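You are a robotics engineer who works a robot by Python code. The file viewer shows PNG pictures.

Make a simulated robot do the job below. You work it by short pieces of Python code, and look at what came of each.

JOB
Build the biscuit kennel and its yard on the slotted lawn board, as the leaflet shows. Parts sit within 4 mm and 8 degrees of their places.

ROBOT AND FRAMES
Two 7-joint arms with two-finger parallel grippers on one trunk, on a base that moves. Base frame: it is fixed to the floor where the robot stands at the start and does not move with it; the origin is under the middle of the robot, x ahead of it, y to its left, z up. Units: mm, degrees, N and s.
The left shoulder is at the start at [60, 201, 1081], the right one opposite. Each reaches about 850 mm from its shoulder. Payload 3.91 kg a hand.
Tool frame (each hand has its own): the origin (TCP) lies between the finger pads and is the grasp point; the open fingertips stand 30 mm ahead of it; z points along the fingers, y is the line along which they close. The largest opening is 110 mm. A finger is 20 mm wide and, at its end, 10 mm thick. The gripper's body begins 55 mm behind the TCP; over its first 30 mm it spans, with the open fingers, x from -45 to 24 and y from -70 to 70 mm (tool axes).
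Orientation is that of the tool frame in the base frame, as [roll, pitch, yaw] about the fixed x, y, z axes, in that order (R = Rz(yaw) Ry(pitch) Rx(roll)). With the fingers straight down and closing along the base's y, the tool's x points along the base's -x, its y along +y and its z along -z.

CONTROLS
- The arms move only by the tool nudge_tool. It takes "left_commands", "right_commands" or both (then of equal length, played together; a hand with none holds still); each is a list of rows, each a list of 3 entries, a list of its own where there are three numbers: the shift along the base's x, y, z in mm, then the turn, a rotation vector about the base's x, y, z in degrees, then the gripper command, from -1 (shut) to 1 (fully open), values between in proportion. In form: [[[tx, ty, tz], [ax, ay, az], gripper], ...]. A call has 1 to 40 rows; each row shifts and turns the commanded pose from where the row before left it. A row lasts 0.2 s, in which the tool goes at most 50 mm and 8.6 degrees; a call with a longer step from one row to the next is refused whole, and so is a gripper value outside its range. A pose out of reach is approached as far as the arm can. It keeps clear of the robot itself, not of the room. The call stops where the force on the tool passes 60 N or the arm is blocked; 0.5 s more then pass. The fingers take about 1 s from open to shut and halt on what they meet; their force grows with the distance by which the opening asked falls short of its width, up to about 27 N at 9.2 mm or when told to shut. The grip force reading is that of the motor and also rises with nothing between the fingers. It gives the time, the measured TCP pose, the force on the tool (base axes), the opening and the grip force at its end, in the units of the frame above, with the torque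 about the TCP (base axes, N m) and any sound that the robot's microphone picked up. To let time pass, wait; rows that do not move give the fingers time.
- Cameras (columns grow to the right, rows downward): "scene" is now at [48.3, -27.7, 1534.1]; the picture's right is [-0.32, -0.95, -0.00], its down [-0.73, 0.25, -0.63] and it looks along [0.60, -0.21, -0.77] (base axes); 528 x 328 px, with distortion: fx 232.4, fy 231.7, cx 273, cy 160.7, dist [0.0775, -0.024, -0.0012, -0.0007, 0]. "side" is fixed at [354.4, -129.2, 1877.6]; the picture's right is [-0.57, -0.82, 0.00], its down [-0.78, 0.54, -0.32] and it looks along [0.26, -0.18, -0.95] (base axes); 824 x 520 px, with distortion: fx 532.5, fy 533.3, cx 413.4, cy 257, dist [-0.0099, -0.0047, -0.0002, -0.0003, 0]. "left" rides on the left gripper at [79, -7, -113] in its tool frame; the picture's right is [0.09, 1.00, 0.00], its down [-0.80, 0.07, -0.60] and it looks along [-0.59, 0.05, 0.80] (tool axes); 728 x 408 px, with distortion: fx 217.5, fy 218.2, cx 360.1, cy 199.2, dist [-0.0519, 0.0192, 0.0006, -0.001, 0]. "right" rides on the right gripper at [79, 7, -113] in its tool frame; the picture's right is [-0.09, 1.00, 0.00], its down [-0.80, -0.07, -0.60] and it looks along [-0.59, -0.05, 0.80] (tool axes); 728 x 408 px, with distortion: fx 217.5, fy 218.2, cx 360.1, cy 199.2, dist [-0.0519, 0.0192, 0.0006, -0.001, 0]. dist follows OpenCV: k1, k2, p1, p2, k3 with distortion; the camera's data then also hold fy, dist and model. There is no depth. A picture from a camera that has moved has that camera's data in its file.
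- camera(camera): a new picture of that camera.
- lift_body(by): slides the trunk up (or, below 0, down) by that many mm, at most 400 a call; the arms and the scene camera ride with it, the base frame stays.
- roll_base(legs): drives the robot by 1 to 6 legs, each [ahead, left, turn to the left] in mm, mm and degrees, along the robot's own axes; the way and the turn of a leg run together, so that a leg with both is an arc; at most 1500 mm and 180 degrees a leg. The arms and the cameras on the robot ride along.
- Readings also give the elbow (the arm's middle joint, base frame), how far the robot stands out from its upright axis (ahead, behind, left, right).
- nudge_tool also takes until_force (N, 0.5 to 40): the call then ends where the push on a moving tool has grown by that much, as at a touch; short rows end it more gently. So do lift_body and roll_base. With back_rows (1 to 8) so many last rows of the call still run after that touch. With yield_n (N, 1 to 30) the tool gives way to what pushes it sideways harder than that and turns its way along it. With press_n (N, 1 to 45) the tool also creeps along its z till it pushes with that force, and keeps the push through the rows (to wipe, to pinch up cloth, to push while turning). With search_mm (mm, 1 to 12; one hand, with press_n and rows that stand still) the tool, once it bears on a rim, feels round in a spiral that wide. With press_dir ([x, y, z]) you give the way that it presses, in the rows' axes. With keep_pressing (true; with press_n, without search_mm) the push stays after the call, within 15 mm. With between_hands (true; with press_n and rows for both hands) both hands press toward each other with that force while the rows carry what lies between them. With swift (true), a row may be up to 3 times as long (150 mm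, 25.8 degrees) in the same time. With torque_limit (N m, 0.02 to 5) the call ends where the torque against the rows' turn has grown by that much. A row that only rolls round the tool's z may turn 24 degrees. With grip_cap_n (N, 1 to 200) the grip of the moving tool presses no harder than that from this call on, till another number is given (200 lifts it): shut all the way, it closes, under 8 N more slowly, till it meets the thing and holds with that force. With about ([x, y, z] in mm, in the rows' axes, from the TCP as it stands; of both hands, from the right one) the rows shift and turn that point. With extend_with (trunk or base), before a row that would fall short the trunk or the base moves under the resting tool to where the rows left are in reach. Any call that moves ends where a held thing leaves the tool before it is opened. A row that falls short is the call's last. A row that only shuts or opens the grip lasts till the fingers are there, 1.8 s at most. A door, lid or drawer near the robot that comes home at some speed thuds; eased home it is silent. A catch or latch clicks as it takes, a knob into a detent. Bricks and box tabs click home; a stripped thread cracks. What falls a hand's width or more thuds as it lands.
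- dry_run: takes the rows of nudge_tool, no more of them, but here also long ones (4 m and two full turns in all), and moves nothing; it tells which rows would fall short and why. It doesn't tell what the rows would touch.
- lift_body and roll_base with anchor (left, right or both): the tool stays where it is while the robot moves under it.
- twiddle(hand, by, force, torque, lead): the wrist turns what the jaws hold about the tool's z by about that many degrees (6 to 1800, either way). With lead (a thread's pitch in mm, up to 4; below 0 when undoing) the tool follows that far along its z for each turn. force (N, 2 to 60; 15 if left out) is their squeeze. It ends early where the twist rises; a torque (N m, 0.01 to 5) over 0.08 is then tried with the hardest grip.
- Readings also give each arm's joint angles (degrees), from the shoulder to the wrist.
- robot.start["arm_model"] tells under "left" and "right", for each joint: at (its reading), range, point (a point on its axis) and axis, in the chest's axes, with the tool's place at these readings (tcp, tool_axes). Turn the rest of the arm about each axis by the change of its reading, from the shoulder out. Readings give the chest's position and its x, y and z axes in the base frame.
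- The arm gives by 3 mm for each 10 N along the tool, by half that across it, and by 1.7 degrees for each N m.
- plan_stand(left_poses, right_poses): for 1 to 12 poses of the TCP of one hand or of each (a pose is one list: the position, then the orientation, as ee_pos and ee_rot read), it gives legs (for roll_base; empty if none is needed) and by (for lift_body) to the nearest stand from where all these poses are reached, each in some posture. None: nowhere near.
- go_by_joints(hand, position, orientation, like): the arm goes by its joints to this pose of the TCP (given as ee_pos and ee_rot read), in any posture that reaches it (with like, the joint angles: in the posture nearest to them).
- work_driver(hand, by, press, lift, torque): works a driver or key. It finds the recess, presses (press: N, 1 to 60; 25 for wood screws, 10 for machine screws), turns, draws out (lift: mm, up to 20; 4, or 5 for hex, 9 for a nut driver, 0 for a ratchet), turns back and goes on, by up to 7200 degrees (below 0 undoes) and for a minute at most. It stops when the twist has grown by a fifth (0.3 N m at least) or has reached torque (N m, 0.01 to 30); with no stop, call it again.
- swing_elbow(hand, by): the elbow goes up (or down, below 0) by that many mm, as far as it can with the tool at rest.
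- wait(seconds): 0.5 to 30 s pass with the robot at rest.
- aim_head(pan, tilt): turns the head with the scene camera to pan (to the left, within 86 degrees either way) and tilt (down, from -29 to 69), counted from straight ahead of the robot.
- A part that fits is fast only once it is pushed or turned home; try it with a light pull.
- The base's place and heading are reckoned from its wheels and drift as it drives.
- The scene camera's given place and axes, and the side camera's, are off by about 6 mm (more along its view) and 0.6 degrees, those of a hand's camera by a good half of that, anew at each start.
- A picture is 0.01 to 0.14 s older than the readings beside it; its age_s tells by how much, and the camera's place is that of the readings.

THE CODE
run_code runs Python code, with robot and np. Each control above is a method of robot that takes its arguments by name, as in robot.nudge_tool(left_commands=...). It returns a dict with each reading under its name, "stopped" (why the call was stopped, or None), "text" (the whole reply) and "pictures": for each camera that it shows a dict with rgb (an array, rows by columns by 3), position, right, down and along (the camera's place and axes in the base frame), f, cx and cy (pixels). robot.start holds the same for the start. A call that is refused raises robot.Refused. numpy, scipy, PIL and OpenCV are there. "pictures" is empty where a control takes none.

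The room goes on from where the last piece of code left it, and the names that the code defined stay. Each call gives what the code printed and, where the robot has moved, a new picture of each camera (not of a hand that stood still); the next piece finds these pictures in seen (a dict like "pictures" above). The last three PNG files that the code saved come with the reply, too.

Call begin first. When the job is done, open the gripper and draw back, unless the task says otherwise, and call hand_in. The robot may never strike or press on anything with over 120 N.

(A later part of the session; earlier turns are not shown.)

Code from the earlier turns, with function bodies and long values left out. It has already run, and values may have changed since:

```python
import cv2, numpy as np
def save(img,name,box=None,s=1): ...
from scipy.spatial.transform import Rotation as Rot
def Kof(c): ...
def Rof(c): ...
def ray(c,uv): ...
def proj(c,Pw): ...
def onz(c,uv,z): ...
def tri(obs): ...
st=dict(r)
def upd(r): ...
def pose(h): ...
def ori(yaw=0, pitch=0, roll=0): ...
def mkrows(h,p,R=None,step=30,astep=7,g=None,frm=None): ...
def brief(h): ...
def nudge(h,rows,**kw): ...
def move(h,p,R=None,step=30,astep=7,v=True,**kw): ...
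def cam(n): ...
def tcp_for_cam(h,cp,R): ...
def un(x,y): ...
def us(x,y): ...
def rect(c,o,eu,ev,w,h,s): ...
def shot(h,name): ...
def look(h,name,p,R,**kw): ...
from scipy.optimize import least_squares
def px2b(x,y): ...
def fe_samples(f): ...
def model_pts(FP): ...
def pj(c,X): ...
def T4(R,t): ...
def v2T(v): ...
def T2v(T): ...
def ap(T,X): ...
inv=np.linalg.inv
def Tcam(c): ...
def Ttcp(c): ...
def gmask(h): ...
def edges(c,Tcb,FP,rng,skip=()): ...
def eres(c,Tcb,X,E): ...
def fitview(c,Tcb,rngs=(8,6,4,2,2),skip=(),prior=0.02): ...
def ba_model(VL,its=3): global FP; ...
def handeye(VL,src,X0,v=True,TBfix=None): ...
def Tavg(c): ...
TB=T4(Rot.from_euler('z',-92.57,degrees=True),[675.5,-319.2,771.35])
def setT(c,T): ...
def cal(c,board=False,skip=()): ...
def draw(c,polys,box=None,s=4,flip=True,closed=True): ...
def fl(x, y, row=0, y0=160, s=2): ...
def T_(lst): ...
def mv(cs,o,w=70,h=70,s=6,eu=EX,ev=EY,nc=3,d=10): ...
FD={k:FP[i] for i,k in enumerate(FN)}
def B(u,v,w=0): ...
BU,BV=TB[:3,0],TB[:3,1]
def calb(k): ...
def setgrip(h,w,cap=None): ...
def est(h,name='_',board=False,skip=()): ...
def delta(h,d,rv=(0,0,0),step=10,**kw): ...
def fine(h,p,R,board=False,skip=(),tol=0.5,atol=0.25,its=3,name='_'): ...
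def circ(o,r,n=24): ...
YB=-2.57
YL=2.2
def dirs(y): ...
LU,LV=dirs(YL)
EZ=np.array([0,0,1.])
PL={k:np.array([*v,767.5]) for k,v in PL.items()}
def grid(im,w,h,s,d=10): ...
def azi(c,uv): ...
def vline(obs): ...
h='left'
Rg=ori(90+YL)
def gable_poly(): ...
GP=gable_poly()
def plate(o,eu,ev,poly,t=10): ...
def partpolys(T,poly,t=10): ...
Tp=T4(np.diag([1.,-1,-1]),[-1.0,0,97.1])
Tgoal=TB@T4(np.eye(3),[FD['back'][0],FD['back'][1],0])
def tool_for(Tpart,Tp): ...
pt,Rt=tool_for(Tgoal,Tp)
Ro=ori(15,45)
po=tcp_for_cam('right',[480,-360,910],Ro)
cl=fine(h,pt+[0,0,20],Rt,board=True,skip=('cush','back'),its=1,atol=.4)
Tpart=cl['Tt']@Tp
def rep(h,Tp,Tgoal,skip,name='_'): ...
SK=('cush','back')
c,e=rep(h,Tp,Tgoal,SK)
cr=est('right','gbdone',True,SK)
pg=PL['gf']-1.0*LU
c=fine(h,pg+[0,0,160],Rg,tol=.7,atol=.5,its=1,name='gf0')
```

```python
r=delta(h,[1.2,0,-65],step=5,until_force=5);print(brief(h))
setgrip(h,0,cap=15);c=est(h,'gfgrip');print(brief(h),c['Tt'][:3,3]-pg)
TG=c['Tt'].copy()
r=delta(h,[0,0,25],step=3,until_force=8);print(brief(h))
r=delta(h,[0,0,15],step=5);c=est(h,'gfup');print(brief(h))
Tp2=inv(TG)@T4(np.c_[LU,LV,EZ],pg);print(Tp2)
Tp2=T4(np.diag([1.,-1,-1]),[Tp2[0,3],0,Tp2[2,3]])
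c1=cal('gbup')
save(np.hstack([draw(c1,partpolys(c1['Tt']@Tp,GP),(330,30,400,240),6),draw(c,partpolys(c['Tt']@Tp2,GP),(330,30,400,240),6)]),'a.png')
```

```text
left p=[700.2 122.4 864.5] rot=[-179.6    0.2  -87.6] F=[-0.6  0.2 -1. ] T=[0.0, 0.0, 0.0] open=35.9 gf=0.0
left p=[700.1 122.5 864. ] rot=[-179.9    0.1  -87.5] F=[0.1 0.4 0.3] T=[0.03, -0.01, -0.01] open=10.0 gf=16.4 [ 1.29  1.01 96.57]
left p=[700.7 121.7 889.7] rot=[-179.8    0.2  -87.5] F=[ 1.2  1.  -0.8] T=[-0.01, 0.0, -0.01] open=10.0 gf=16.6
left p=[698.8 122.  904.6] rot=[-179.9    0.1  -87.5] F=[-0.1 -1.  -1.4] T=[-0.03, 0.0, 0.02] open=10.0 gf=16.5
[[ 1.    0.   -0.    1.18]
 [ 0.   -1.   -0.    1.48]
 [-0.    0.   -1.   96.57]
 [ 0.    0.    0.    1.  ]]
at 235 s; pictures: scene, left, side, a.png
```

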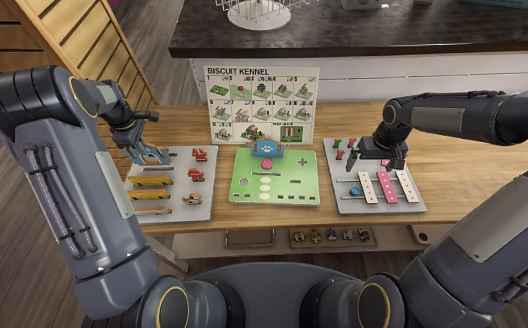

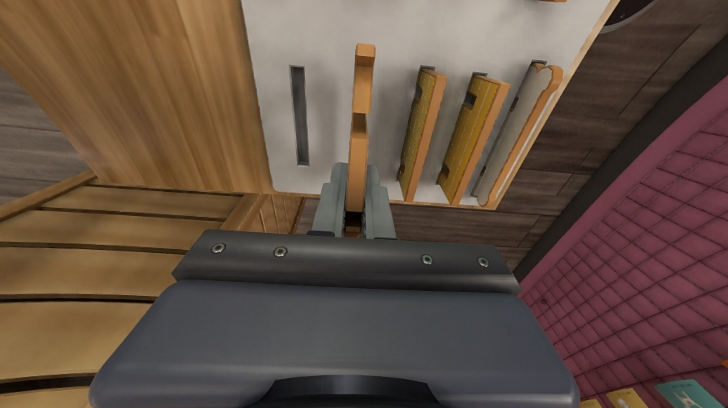

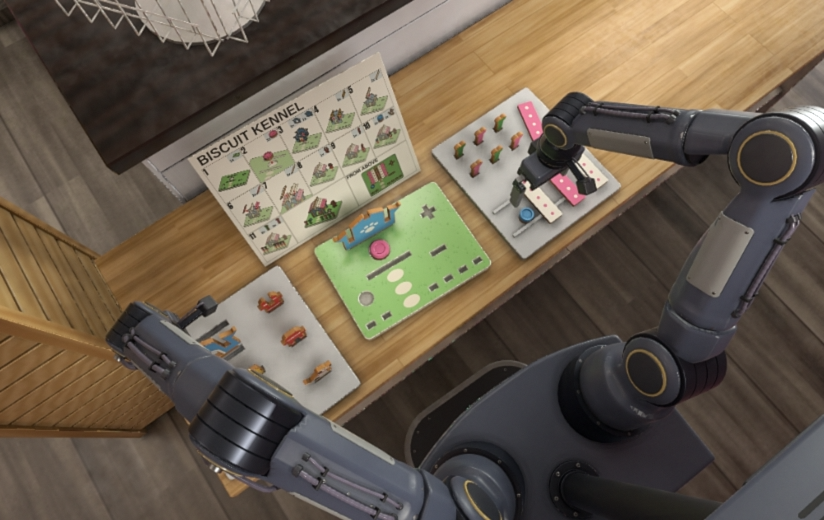

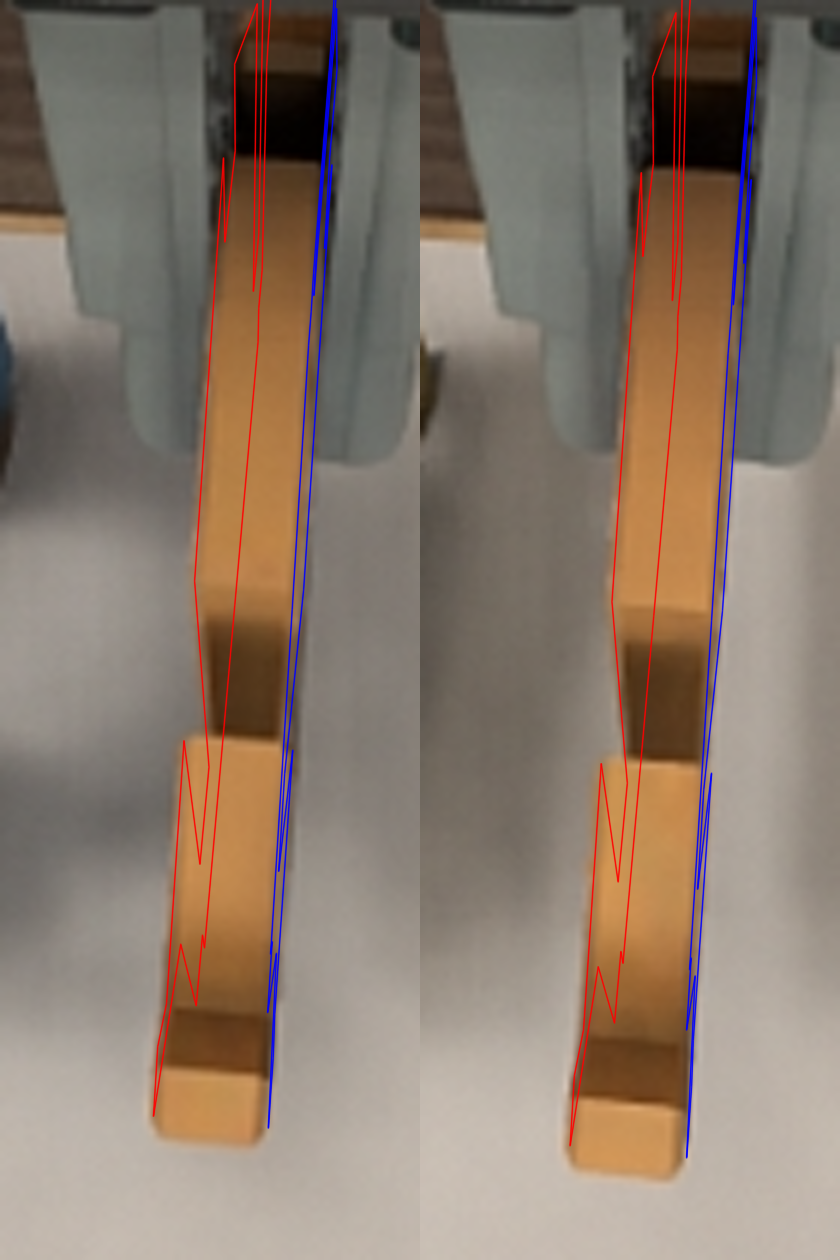

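```python
Tp=Tp2
move(h,np.array([690,120,970.]),Rg,step=15)
Tgoal=TB@T4(np.eye(3),[FD['front'][0]+0.3,FD['front'][1],0])
pt,Rt=tool_for(Tgoal,Tp)
move(h,np.array([pt[0],pt[1],970.]),Rt,step=20)
move(h,pt+[0,0,24],Rt,step=10)
SK=('cush','back','front')
def align(h,Tp,Tgoal,w,skip,tol=0.6,atol=0.45,its=4):
    for i in range(its+1):
        c,e=rep(h,Tp,Tgoal,skip)
        if i==its or (np.abs(e[3:5]).max()<tol and np.abs(e[:3]).max()<atol and abs(e[5]-w)<2): break
        pt,Rt=tool_for(Tgoal@T4(np.eye(3),[0,0,w]),Tp);T=c['Tt']
        delta(h,(pt-T[:3,3])*.9,(Rt*Rot.from_matrix(T[:3,:3]).inv()).as_rotvec(degrees=True)*.8,step=3,until_force=4)
    return c,e
c,e=align(h,Tp,Tgoal,17,SK)
r=delta(h,[0,0,-e[5]-2],step=2,until_force=4)
c,e=rep(h,Tp,Tgoal,SK)
```

```text
left p=[691.7 121.6 969.2] rot=[180.    0.2 -88.1] F=[ 0.  -0.5 -0.1] T=[0.02, 0.0, 0.03] open=10.0 gf=16.2 err [ 1.7  1.6 -0.8]
left p=[ 673.4 -285.2  968.6] rot=[-179.7   -0.2  -92. ] F=[ 0.4  0.3 -1.5] T=[-0.01, -0.01, 0.0] open=10.0 gf=16.2 err [-2.08 -2.28 -1.4 ]
left p=[ 674.5 -280.9  892.2] rot=[179.7   0.  -93. ] F=[ 0.2  0.3 -0.2] T=[0.01, -0.01, 0.04] open=10.0 gf=16.4 err [-0.98  2.02  0.28]
pnp n 195 e 0.09 shift [-0.7   0.31  0.24] [-0.09 -0.19  0.01]
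part err (rot,uvw) [-0.01  0.07 -0.24 -1.49 -0.37 24.71] left p=[ 675.6 -282.1  892.5] rot=[179.8   0.2 -92.8] F=[-0.4  0.2 -1.4] T=[0.0, 0.01, 0.01] open=10.0 gf=16.1
pnp n 197 e 0.09 shift [-0.07  0.77  0.01] [-0.01 -0.09 -0.02]
part err (rot,uvw) [-0.13  0.11 -0.24  0.11  1.05 18.14] left p=[ 676.5 -283.9  885.7] rot=[179.8   0.2 -92.8] F=[ 0.2 -0.2 -0.7] T=[-0.02, 0.01, 0.0] open=10.0 gf=16.3
pnp n 196 e 0.09 shift [-0.26  0.35  0.28] [-0.01 -0.19 -0.02]
part err (rot,uvw) [-0.02  0.15 -0.28 -0.33 -0.29 17.2 ] left p=[ 675.4 -282.2  884.5] rot=[179.8   0.2 -92.8] F=[ 0.   0.5 -1.1] T=[0.03, 0.04, -0.01] open=10.0 gf=16.2
pnp n 188 e 0.09 shift [-0.02  0.18  0.39] [-0.05 -0.17  0.01]
part err (rot,uvw) [ 0.08  0.12 -0.24 -0.6  -0.19 -0.18] left p=[ 675.7 -282.1  867.7] rot=[179.9   0.2 -92.8] F=[ 1.3 -1.4  3.6] T=[0.04, -0.06, 0.0] open=10.0 gf=16.5
at 250 s; pictures: scene, left, side
```

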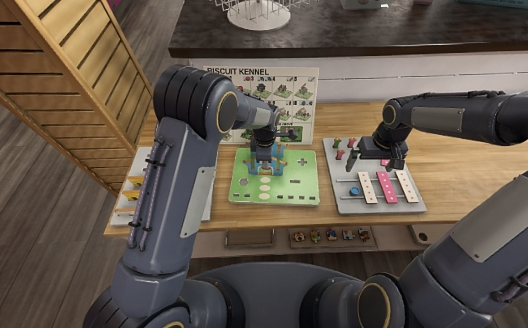

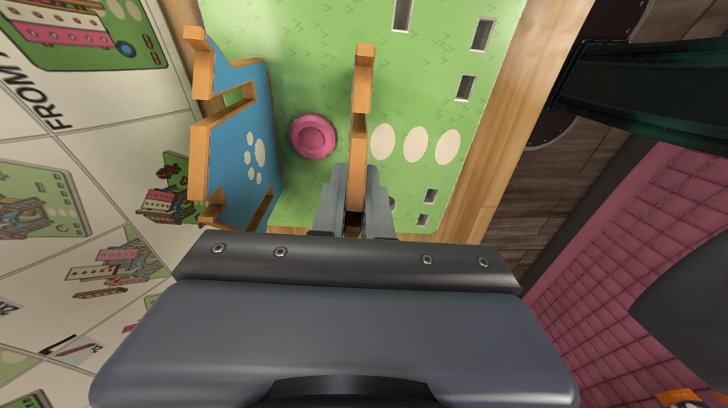

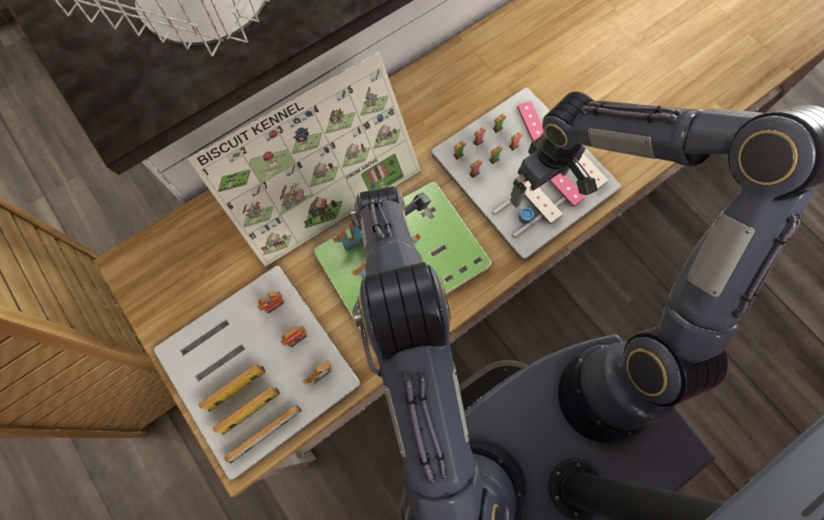

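```python
setgrip(h,36);delta(h,[0,0,90],step=10)
setgrip(h,110)
look(h,'K0',(717,-300,965),ori(90+YB))
look(h,'K1',(680,-245,965),ori(YB,0))
look(h,'K2',(680,-330,965),ori(YB,0))
look(h,'K3',(600,-283,930),ori(YB,25))
CK={k:cal(k,True,SK) for k in('K0','K1','K2','K3')}
Tgf=TB@T4(np.eye(3),[FD['front'][0],FD['front'][1],0]);Tgb=TB@T4(np.eye(3),[FD['back'][0],FD['back'][1],0])
GPv=GP[GP[:,1]>=0]
def gpolys(): return partpolys(Tgf,GPv)+partpolys(Tgb,GPv)
save(np.vstack([draw(CK[k],gpolys(),(220,30,500,240),4) for k in('K0','K1')]),'a.png')
save(np.vstack([draw(CK[k],gpolys(),(220,30,500,240),4) for k in('K2','K3')]),'b.png')
move(h,np.array([560,-100,960.]),ori(0,25))
look(h,'W0',(580,118,880),ori(YL,35))
look(h,'W1',(510,118,860),ori(YL,40))
cs=[cal('W0'),cal('W1')]
save(np.vstack([mv(cs,PL[k]-5*LV+[0,0,25],190,80,4,LU,EZ,nc=2) for k in('w1','w2','ridge')]),'c.png')
```

```text
pnp n 216 e 0.1 shift [ 0.02 -0.2  -0.08] [ 0.32 -0.05 -0.  ]
pnp n 335 e 0.1 shift [ 0.03 -0.3   0.04] [ 0.04 -0.01 -0.02]
pnp n 332 e 0.1 shift [ 0.53 -0.19  0.25] [ 0.05 -0.06 -0.04]
pnp n 346 e 0.13 shift [-0.49 -0.17 -0.19] [ 0.03 -0.02 -0.06]
left p=[559.2 -99.6 958.8] rot=[-179.5   25.3  179.9] F=[ 0.2  0.3 -0.6] T=[0.0, -0.02, -0.01] open=110.0 gf=0.1 err [-0.8  0.4 -1.2]
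at 269 s; pictures: scene, left, side, a.png, b.png, c.png
```

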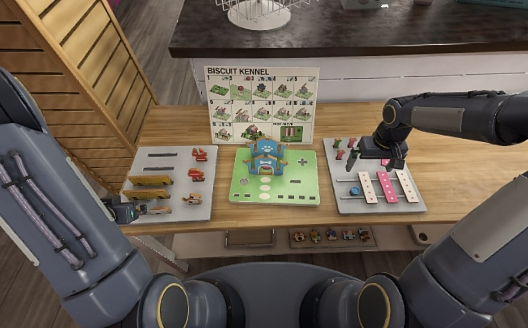

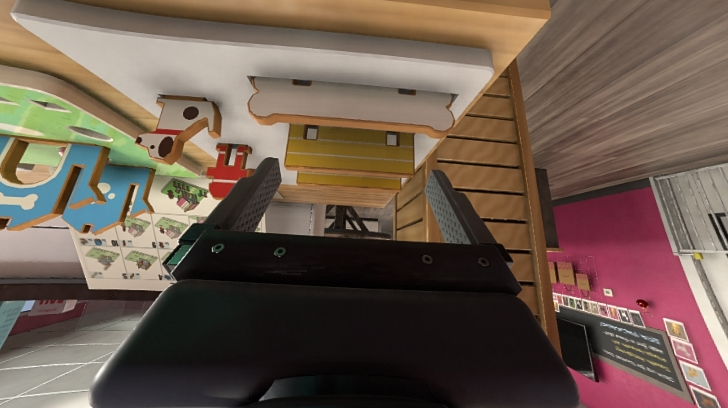

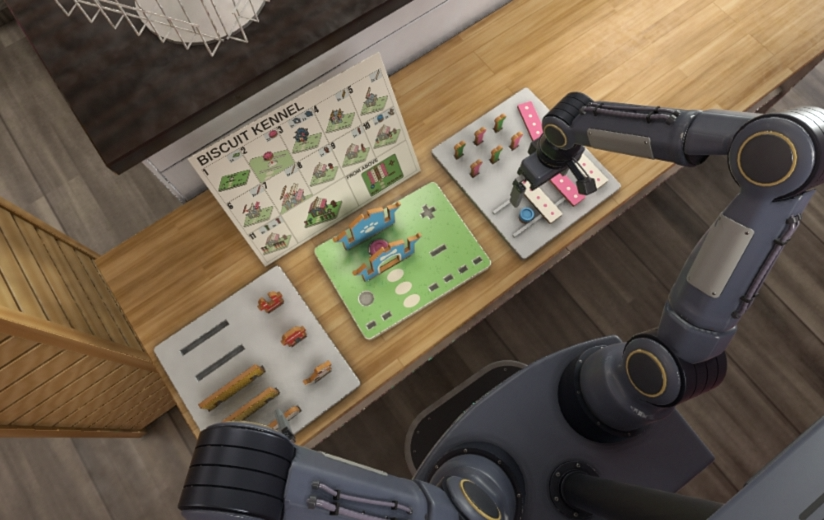

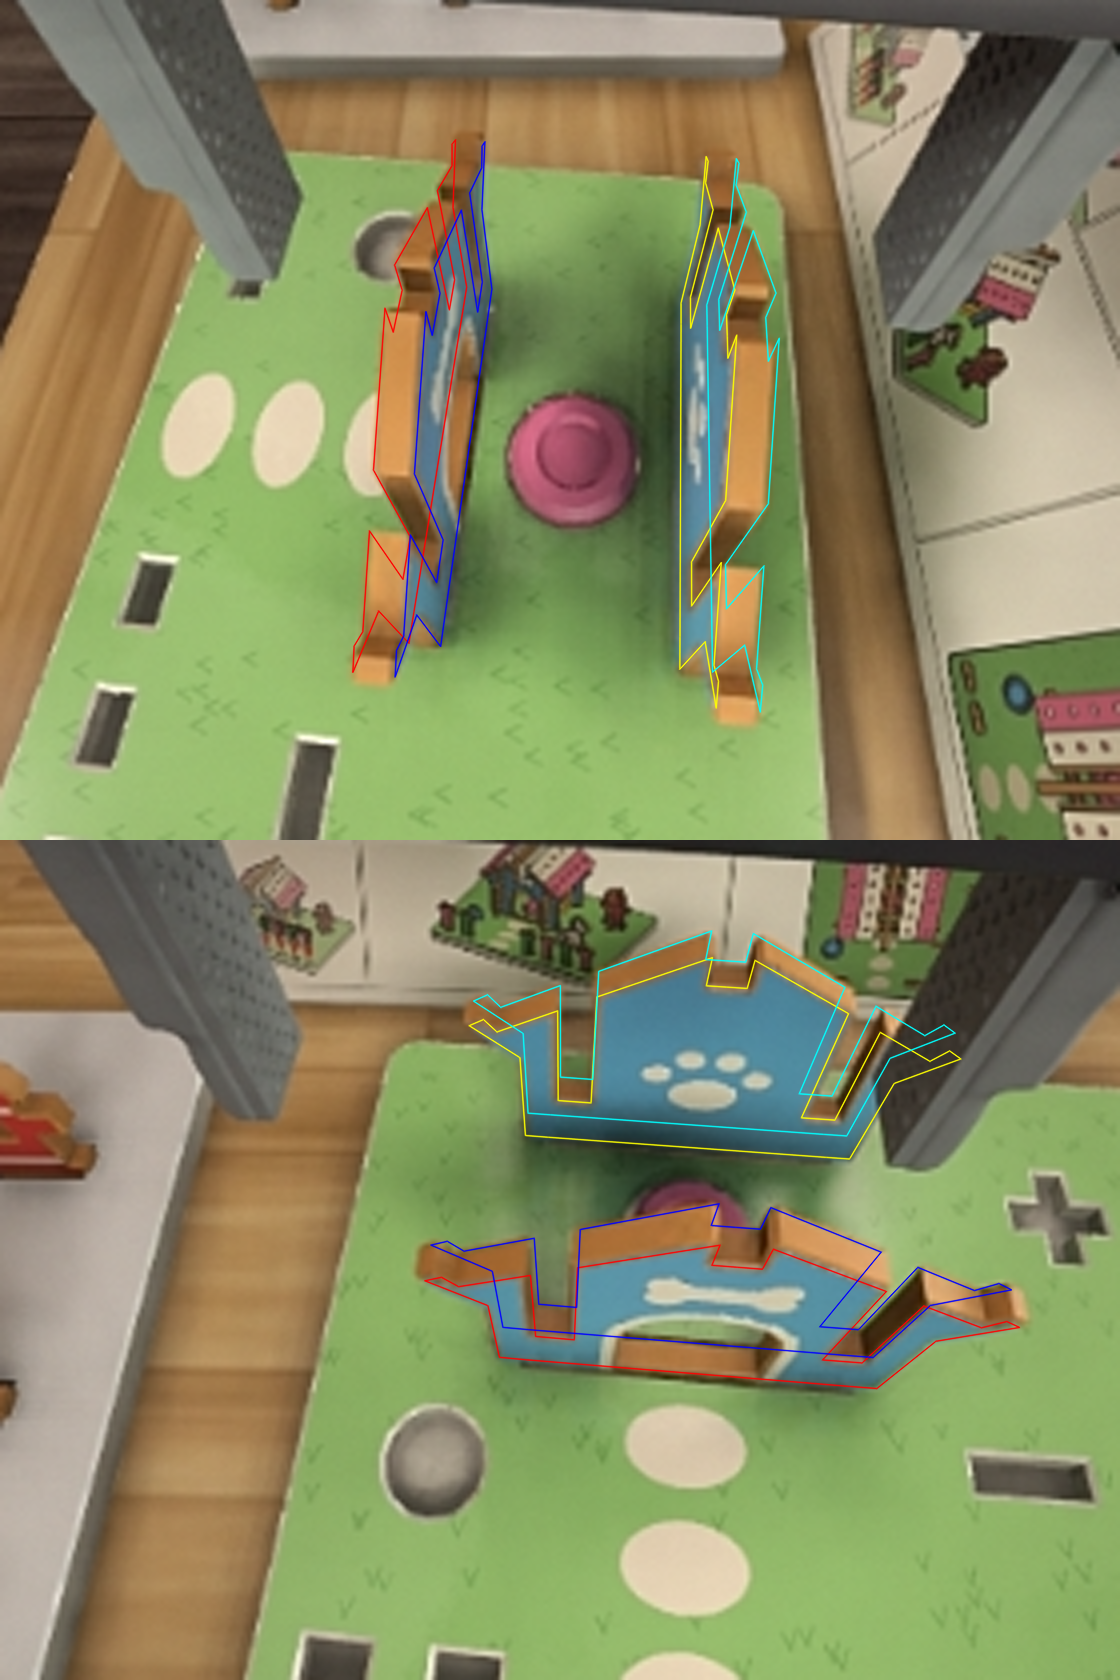

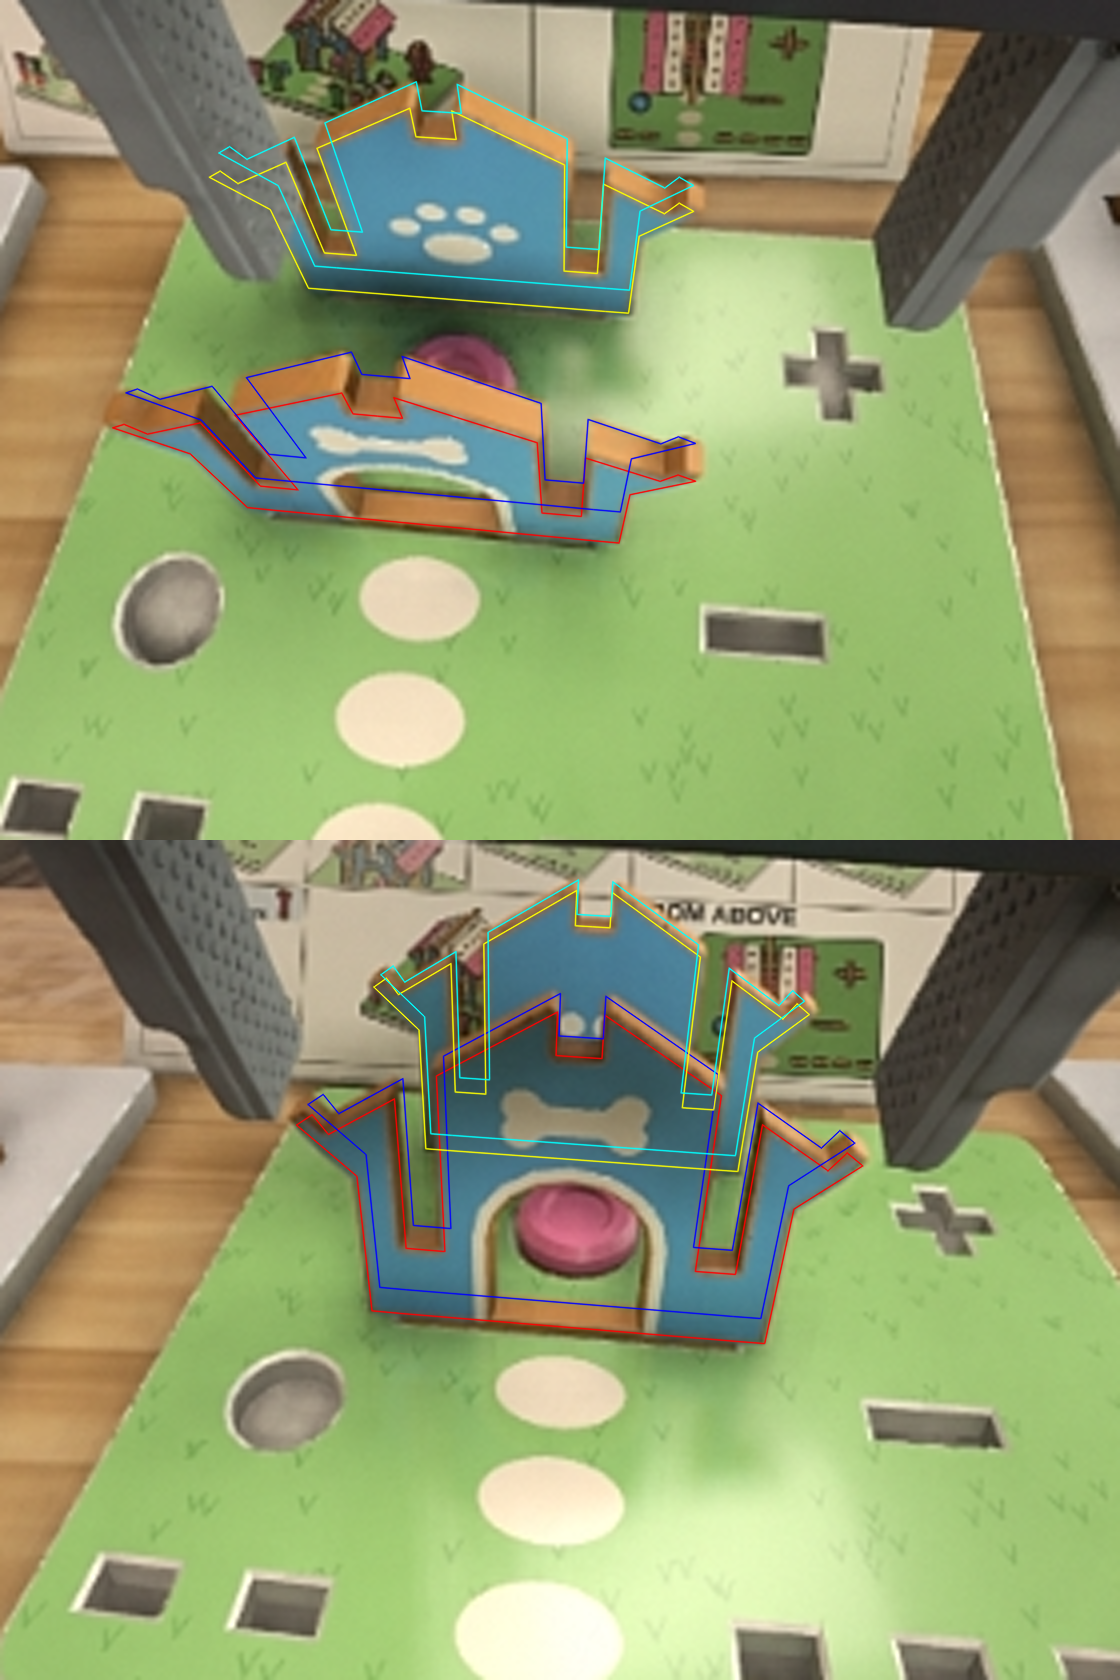

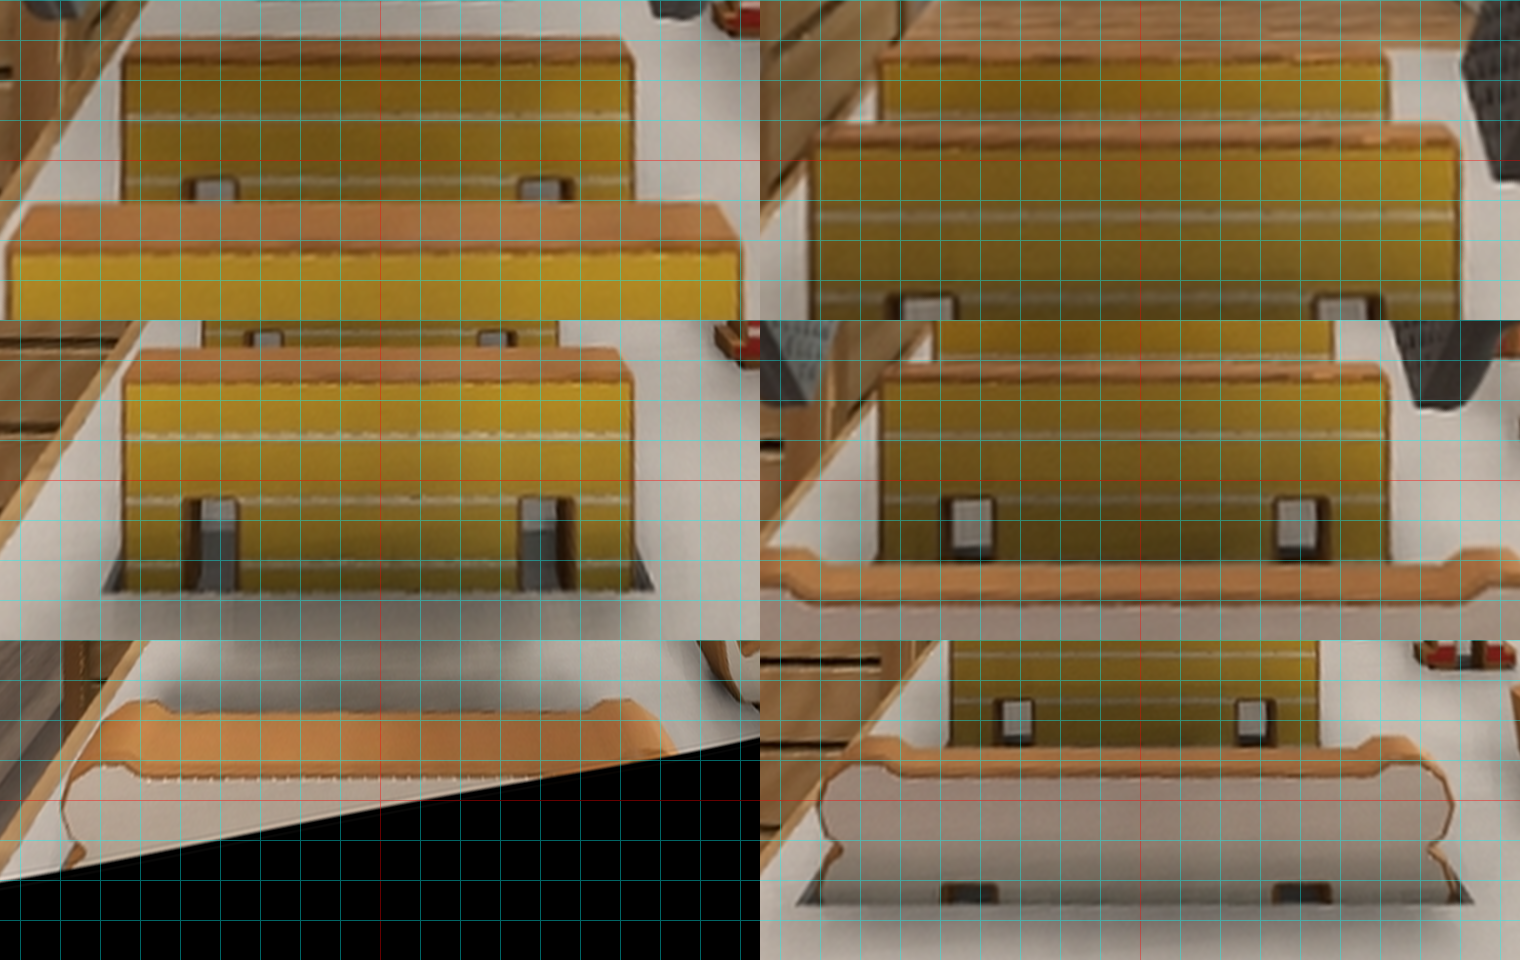

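```python
half=[(0,-12.3),(35.5,-12.3),(35.5,20),(48.5,20),(48.5,-12.3),(64,-12.3),(64,51),(0,51)]
WP=np.array(half+[(-a,b) for a,b in half[::-1]],float)
move(h,np.array([560,100,930.]),ori(30,10))
setgrip(h,34)
pg=PL['w1']-0.6*LU
move(h,pg+[0,0,150],Rg)
move(h,pg+[0,0,95],Rg,step=10)
c=fine(h,pg+[0,0,95],Rg,tol=.7,atol=.5,its=1,name='w10')
print(brief(h),st['left_joint angles'])
save(draw(c,plate(pg,LU,LV,WP),(290,20,440,240),6),'a.png')
```

```text
left p=[559.9  98.5 930.2] rot=[ 179.8   10.5 -150.2] F=[-0.7 -0.6  0.4] T=[0.06, 0.01, 0.0] open=110.0 gf=0.1 err [-0.1 -1.5  0.2]
left p=[607.5 112.2 920.9] rot=[-178.6    3.5 -108.6] F=[ 0.9 -0.2  0.3] T=[-0.02, 0.0, 0.01] open=33.9 gf=0.1 err [-25.88  -6.5    3.4 ]
left p=[609.3 109.7 920. ] rot=[-178.5    3.5 -108.3] F=[ 0.1  0.  -1.3] T=[0.01, 0.0, -0.01] open=33.9 gf=0.0 err [-24.08  -9.    57.5 ]
  fine err [-24.33  -8.38  57.37] [  3.25  -1.97 -20.57]
  fine err [-24.33  -8.33  57.37] [  3.25  -1.97 -20.57]
left p=[609.3 109.7 919.9] rot=[-178.5    3.4 -108.3] F=[0.7 0.  0.4] T=[0.0, 0.01, 0.04] open=33.9 gf=0.2 [-16.0, 95.8, -118.3, 96.7, -88.9, -95.9, 172.4]
at 279 s; pictures: scene, left, side, a.png
```

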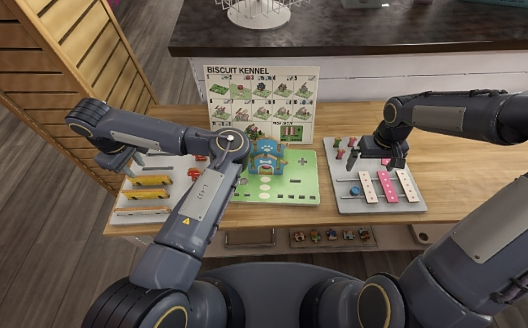

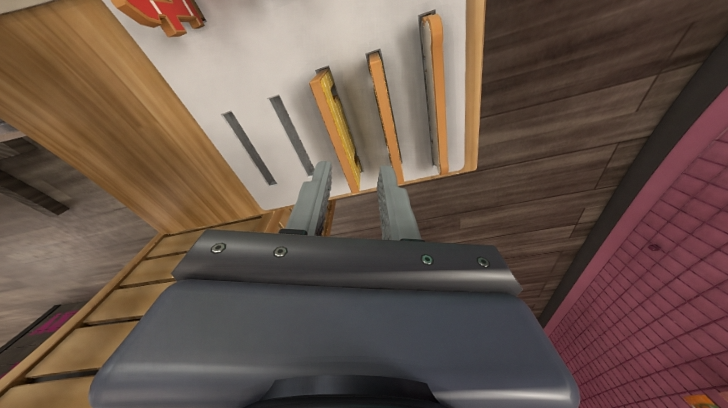

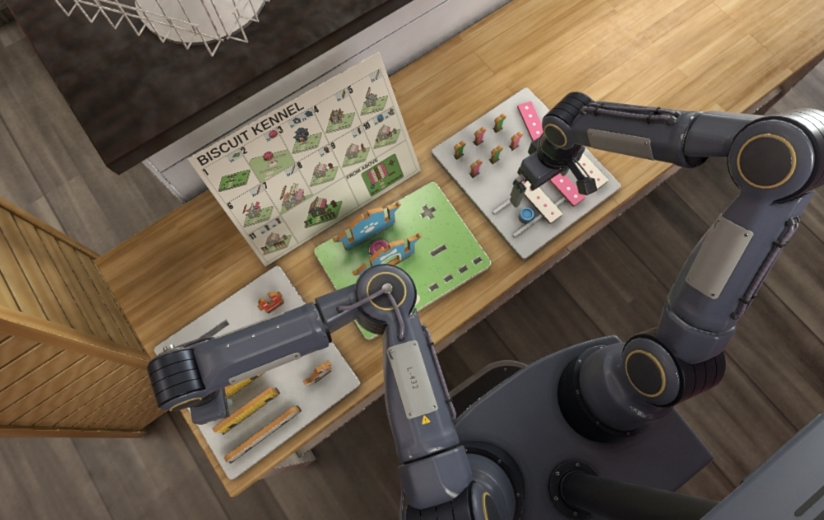

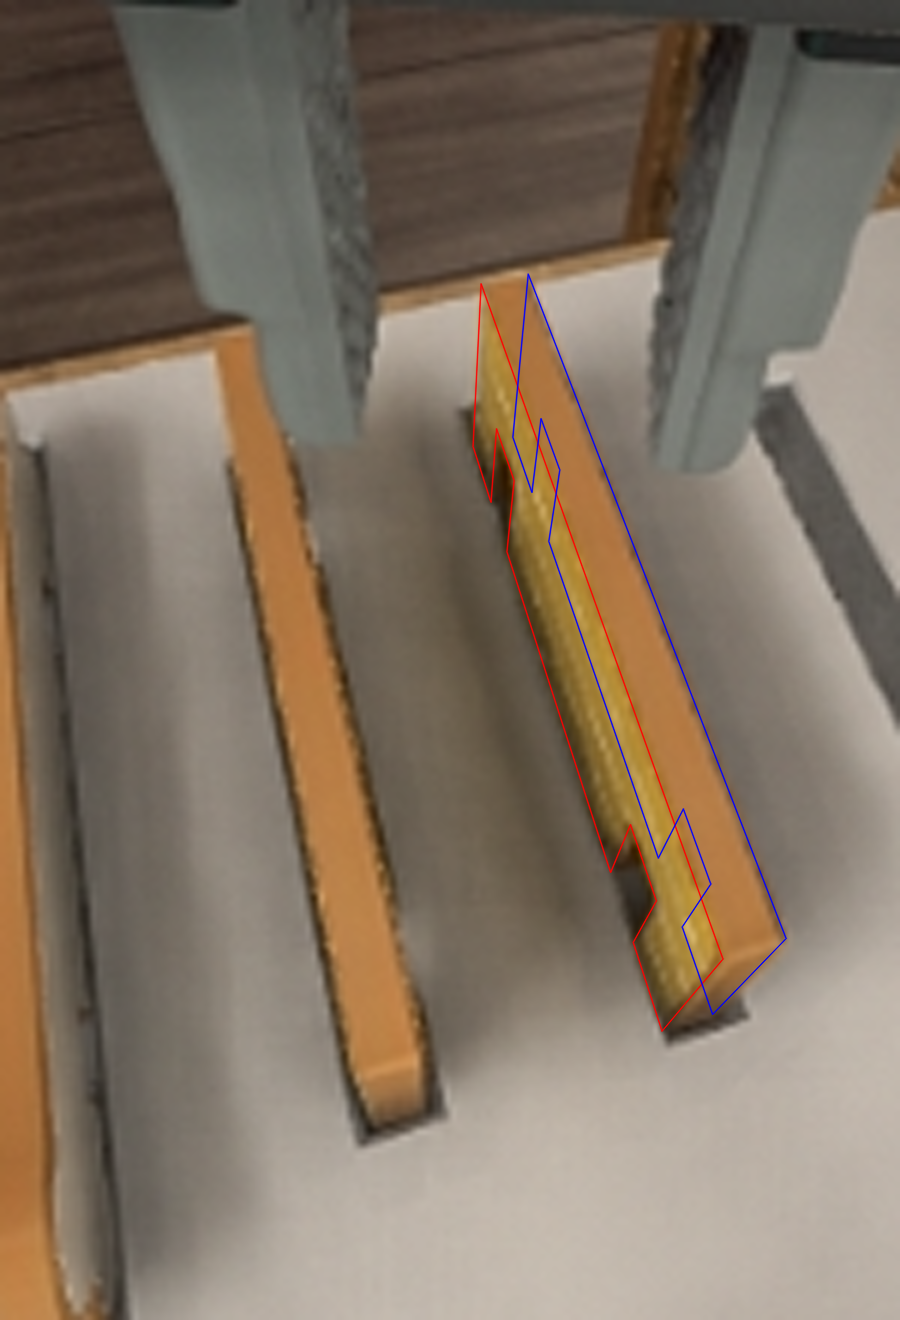

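```python
print(st['left_elbow'],st['chest position'])
r=delta(h,[0,0,20],[0,0,-10],step=10);print(r['text'])
AM=robot.start['arm_model']
def fk(h,q):
    a=AM[h];T=np.eye(4);pts=[]
    for i in range(7):
        p=np.array(a['point'][i]);ax=np.array(a['axis'][i]);ax/=np.linalg.norm(ax)
        pts.append(ap(T,p))
        Rm=Rot.from_rotvec(ax*(q[i]-a['at'][i]),degrees=True).as_matrix();T=T@T4(Rm,p-Rm@p)
    Tt=T@T4(np.array(a['tool_axes']).T,a['tcp'])
    Ch=T4(np.array(st['chest axes']).T,st['chest position'])
    return Ch@Tt,ap(Ch,np.array(pts))
T,pp=fk(h,st['left_joint angles']);print(T[:3,3],pp)
```

```text
[543.4, -203.9, 1076.3] [161.2, -303.3, 1077.3]
t: 279.7
left_ee_pos: [610.0, 111.0, 939.3]
left_ee_rot: [-178.6, 3.5, -118.3]
left_wrist_force: [-0.3, 0.3, 0.4]
left_torque: [-0.01, -0.02, 0.01]
left_opening: 33.9
left_grasp_force: 0.1
left_joint angles: [-17.5, 91.4, -116.8, 96.3, -92.9, -94.3, 162.3]
left_elbow: [540.7, -203.0, 1106.5]
right_ee_pos: [599.8, -597.4, 950.5]
right_ee_rot: [-179.9, -0.3, 180.0]
right_wrist_force: [0.4, -0.1, 0.3]
right_torque: [0.0, 0.0, 0.01]
right_opening: 110.1
right_grasp_force: 0.0
right_joint angles: [13.7, 25.9, 6.4, 104.5, -29.9, 50.9, 11.1]
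right_elbow: [361.4, -643.6, 1354.0]
left joints allow a turn about the tool's z of: [360.0, -10.0]
trunk travel left (down, up): [-525.0, 65.0]
robot x, y, heading: [159.0, -303.6, -0.4]
stands out: [507.0, 287.0, 461.0, 406.0]
chest position: [160.5, -303.9, 1079.4]
chest axes: [[1.0, -0.0044, -0.0024], [0.0044, 1.0, 0.0003], [0.0024, -0.0003, 1.0]]
head pan, tilt: [0.0, 55.0]
[607.23 111.41 939.79] [[ 219.29 -156.91  928.3 ]
 [ 219.66 -101.55 1079.42]
 [ 316.24 -131.43 1087.5 ]
 [ 541.46 -201.21 1106.26]
 [ 559.19 -103.73 1118.45]
 [ 596.74  103.5  1144.37]
 [ 600.35  106.16 1074.51]]
at 280 s; pictures: scene, left, side
```

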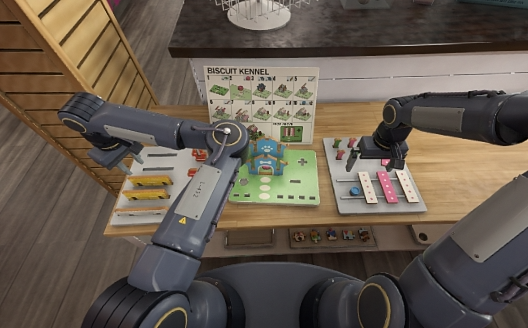

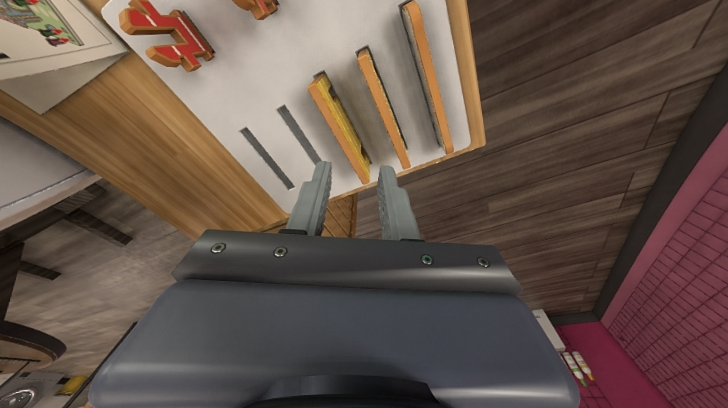

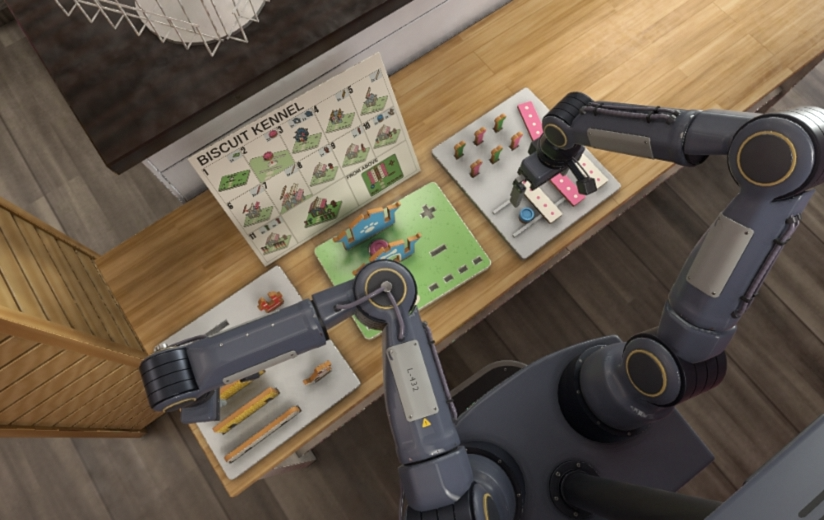

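```python
def move(h,p,R=None,step=30,astep=7,v=True,**kw):
    p=np.array(p,float)
    r=nudge(h,mkrows(h,p,R,step,astep),**kw)
    e=pose(h)[0]-p
    if v: print(brief(h),'err',e)
    if np.linalg.norm(e)>7 and not r['stopped']: raise RuntimeError('fell short '+r['text'])
    if r['stopped'] and 'until_force' not in kw: raise RuntimeError('stopped '+r['text'])
    return r
def ik(h,p,R,q0):
    q0=np.array(q0,float)
    def f(q):
        T,_=fk(h,q);return np.r_[T[:3,3]-p,(Rot.from_matrix(T[:3,:3])*R.inv()).as_rotvec(degrees=True)*3,(q-q0)*.02]
    rg=np.array(AM[h]['range']);so=least_squares(f,np.clip(q0,rg[:,0]+1,rg[:,1]-1),bounds=(rg[:,0],rg[:,1]));return so.x,np.linalg.norm(so.fun[:6])
delta(h,[0,0,90],[0,0,-10],step=20);print(brief(h),st['left_joint angles'],st['left_elbow'])
q1,e=ik(h,np.array([600,80,1030.]),ori(50),[10,35,-15,90,-10,55,50]);print(q1,e)
q0=np.array(st['left_joint angles'])
for s in np.linspace(0,1,9):
    T,pp=fk(h,q0+(q1-q0)*s);print(T[:3,3],pp[3],pp[5])
```

```text
left p=[ 608.3  109.9 1029.1] rot=[-178.6    3.4 -128.5] F=[-0.6  0.3  0.5] T=[0.0, 0.01, 0.0] open=33.9 gf=0.1 [-22.0, 78.3, -119.1, 91.1, -106.1, -96.1, 154.8] [525.7, -193.5, 1187.6]
[  7.18  18.95 -13.15  92.52 -16.5   63.09  37.61] 0.002322516353973123
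[ 606.1   110.94 1029.75] [ 525.16 -196.17 1187.55] [ 594.71  104.38 1234.33]
[655.36 162.34 999.32] [ 521.58 -159.68 1219.09] [ 584.7   144.59 1190.94]
[694.1  206.85 988.41] [ 511.13 -123.45 1248.77] [ 578.49  165.64 1152.62]
[710.84 246.35 988.3 ] [ 493.97  -88.81 1276.36] [ 578.17  170.76 1125.08]
[703.74 272.47 986.92] [ 470.49  -57.04 1301.66] [ 583.58  164.02 1112.72]
[681.17 271.98 979.84] [ 441.3   -29.31 1324.46] [ 592.48  149.32 1118.08]
[654.7  236.26 974.98] [ 407.19   -6.65 1344.59] [ 601.11  129.64 1141.67]
[629.52 167.77 987.76] [ 369.14   10.09 1361.9 ] [ 605.03  106.52 1181.85]
[ 600.   80. 1030.] [ 328.26   20.26 1376.21] [ 600.02   79.95 1235.  ]
at 282 s; pictures: scene, left, side
```

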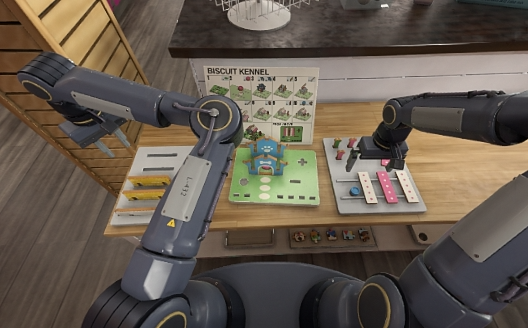

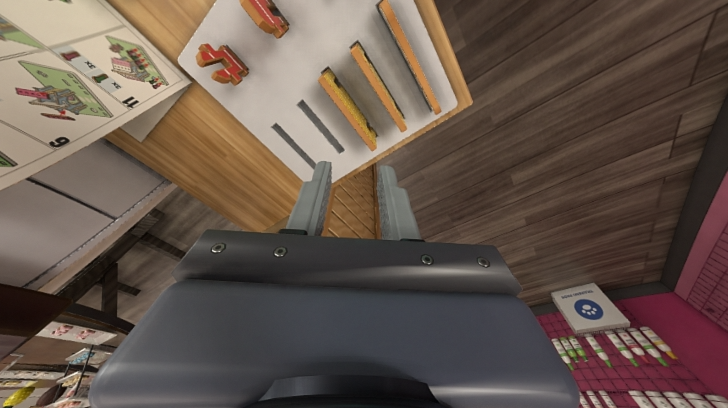

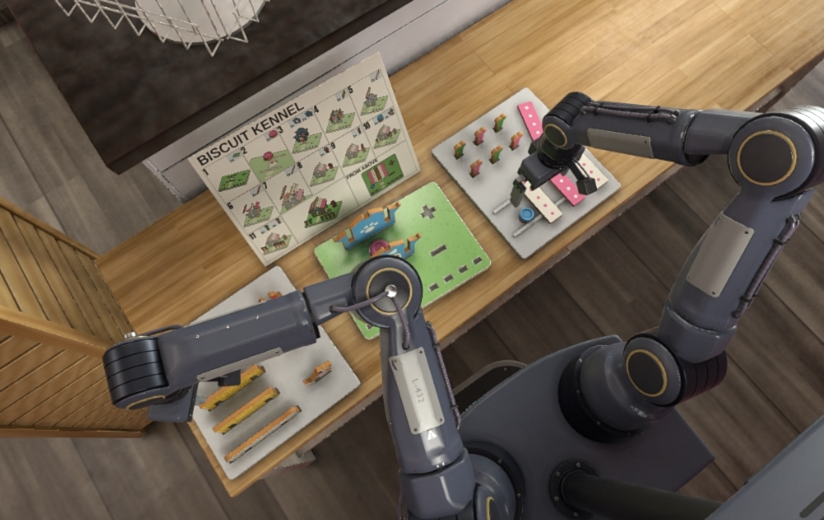

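```python
r=upd(robot.go_by_joints(hand='left',position=[600,80,1030],orientation=ori(50).as_euler('xyz',degrees=True).tolist(),like=q1.tolist()))
print(r['stopped'],brief(h),st['left_joint angles'],st['left_elbow'])
assert st['left_joint angles'][5]>20
move(h,pg+[0,0,150],Rg)
move(h,pg+[0,0,95],Rg,step=10)
c=fine(h,pg+[0,0,95],Rg,tol=.7,atol=.5,its=1,name='w10')
print(brief(h),st['left_joint angles'])
save(draw(c,plate(pg,LU,LV,WP),(290,20,440,240),6),'a.png')
```

```text
None left p=[ 600.1   80.  1028.8] rot=[-180.     0.1 -130.1] F=[-0.3  0.2 -0.4] T=[-0.03, -0.01, 0.02] open=33.9 gf=0.0 [6.0, 18.5, -14.6, 93.0, -16.1, 62.8, 37.0] [326.4, 20.1, 1375.7]
left p=[634.  118.9 918.9] rot=[179.8  -0.3 -87.6] F=[-0.1 -0.3  0.3] T=[0.0, -0.01, 0.02] open=33.9 gf=0.0 err [0.62 0.2  1.4 ]
left p=[632.7 116.6 862.9] rot=[-179.7    0.1  -87.7] F=[-0.6 -0.3 -0.1] T=[-0.04, 0.0, -0.01] open=33.9 gf=0.0 err [-0.68 -2.1   0.4 ]
  fine err [-1.19 -2.2   0.02] [ 0.2  -0.23  0.06]
  fine err [ 0.57  0.94 -0.12] [ 0.15 -0.15 -0.31]
left p=[633.6 120.1 862.1] rot=[-179.9    0.1  -88.1] F=[ 0.3 -1.4  0.3] T=[0.01, 0.01, -0.02] open=33.9 gf=0.0 [13.0, 42.0, -21.8, 88.0, -4.7, 42.2, 67.0]
at 292 s; pictures: scene, left, side, a.png
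```

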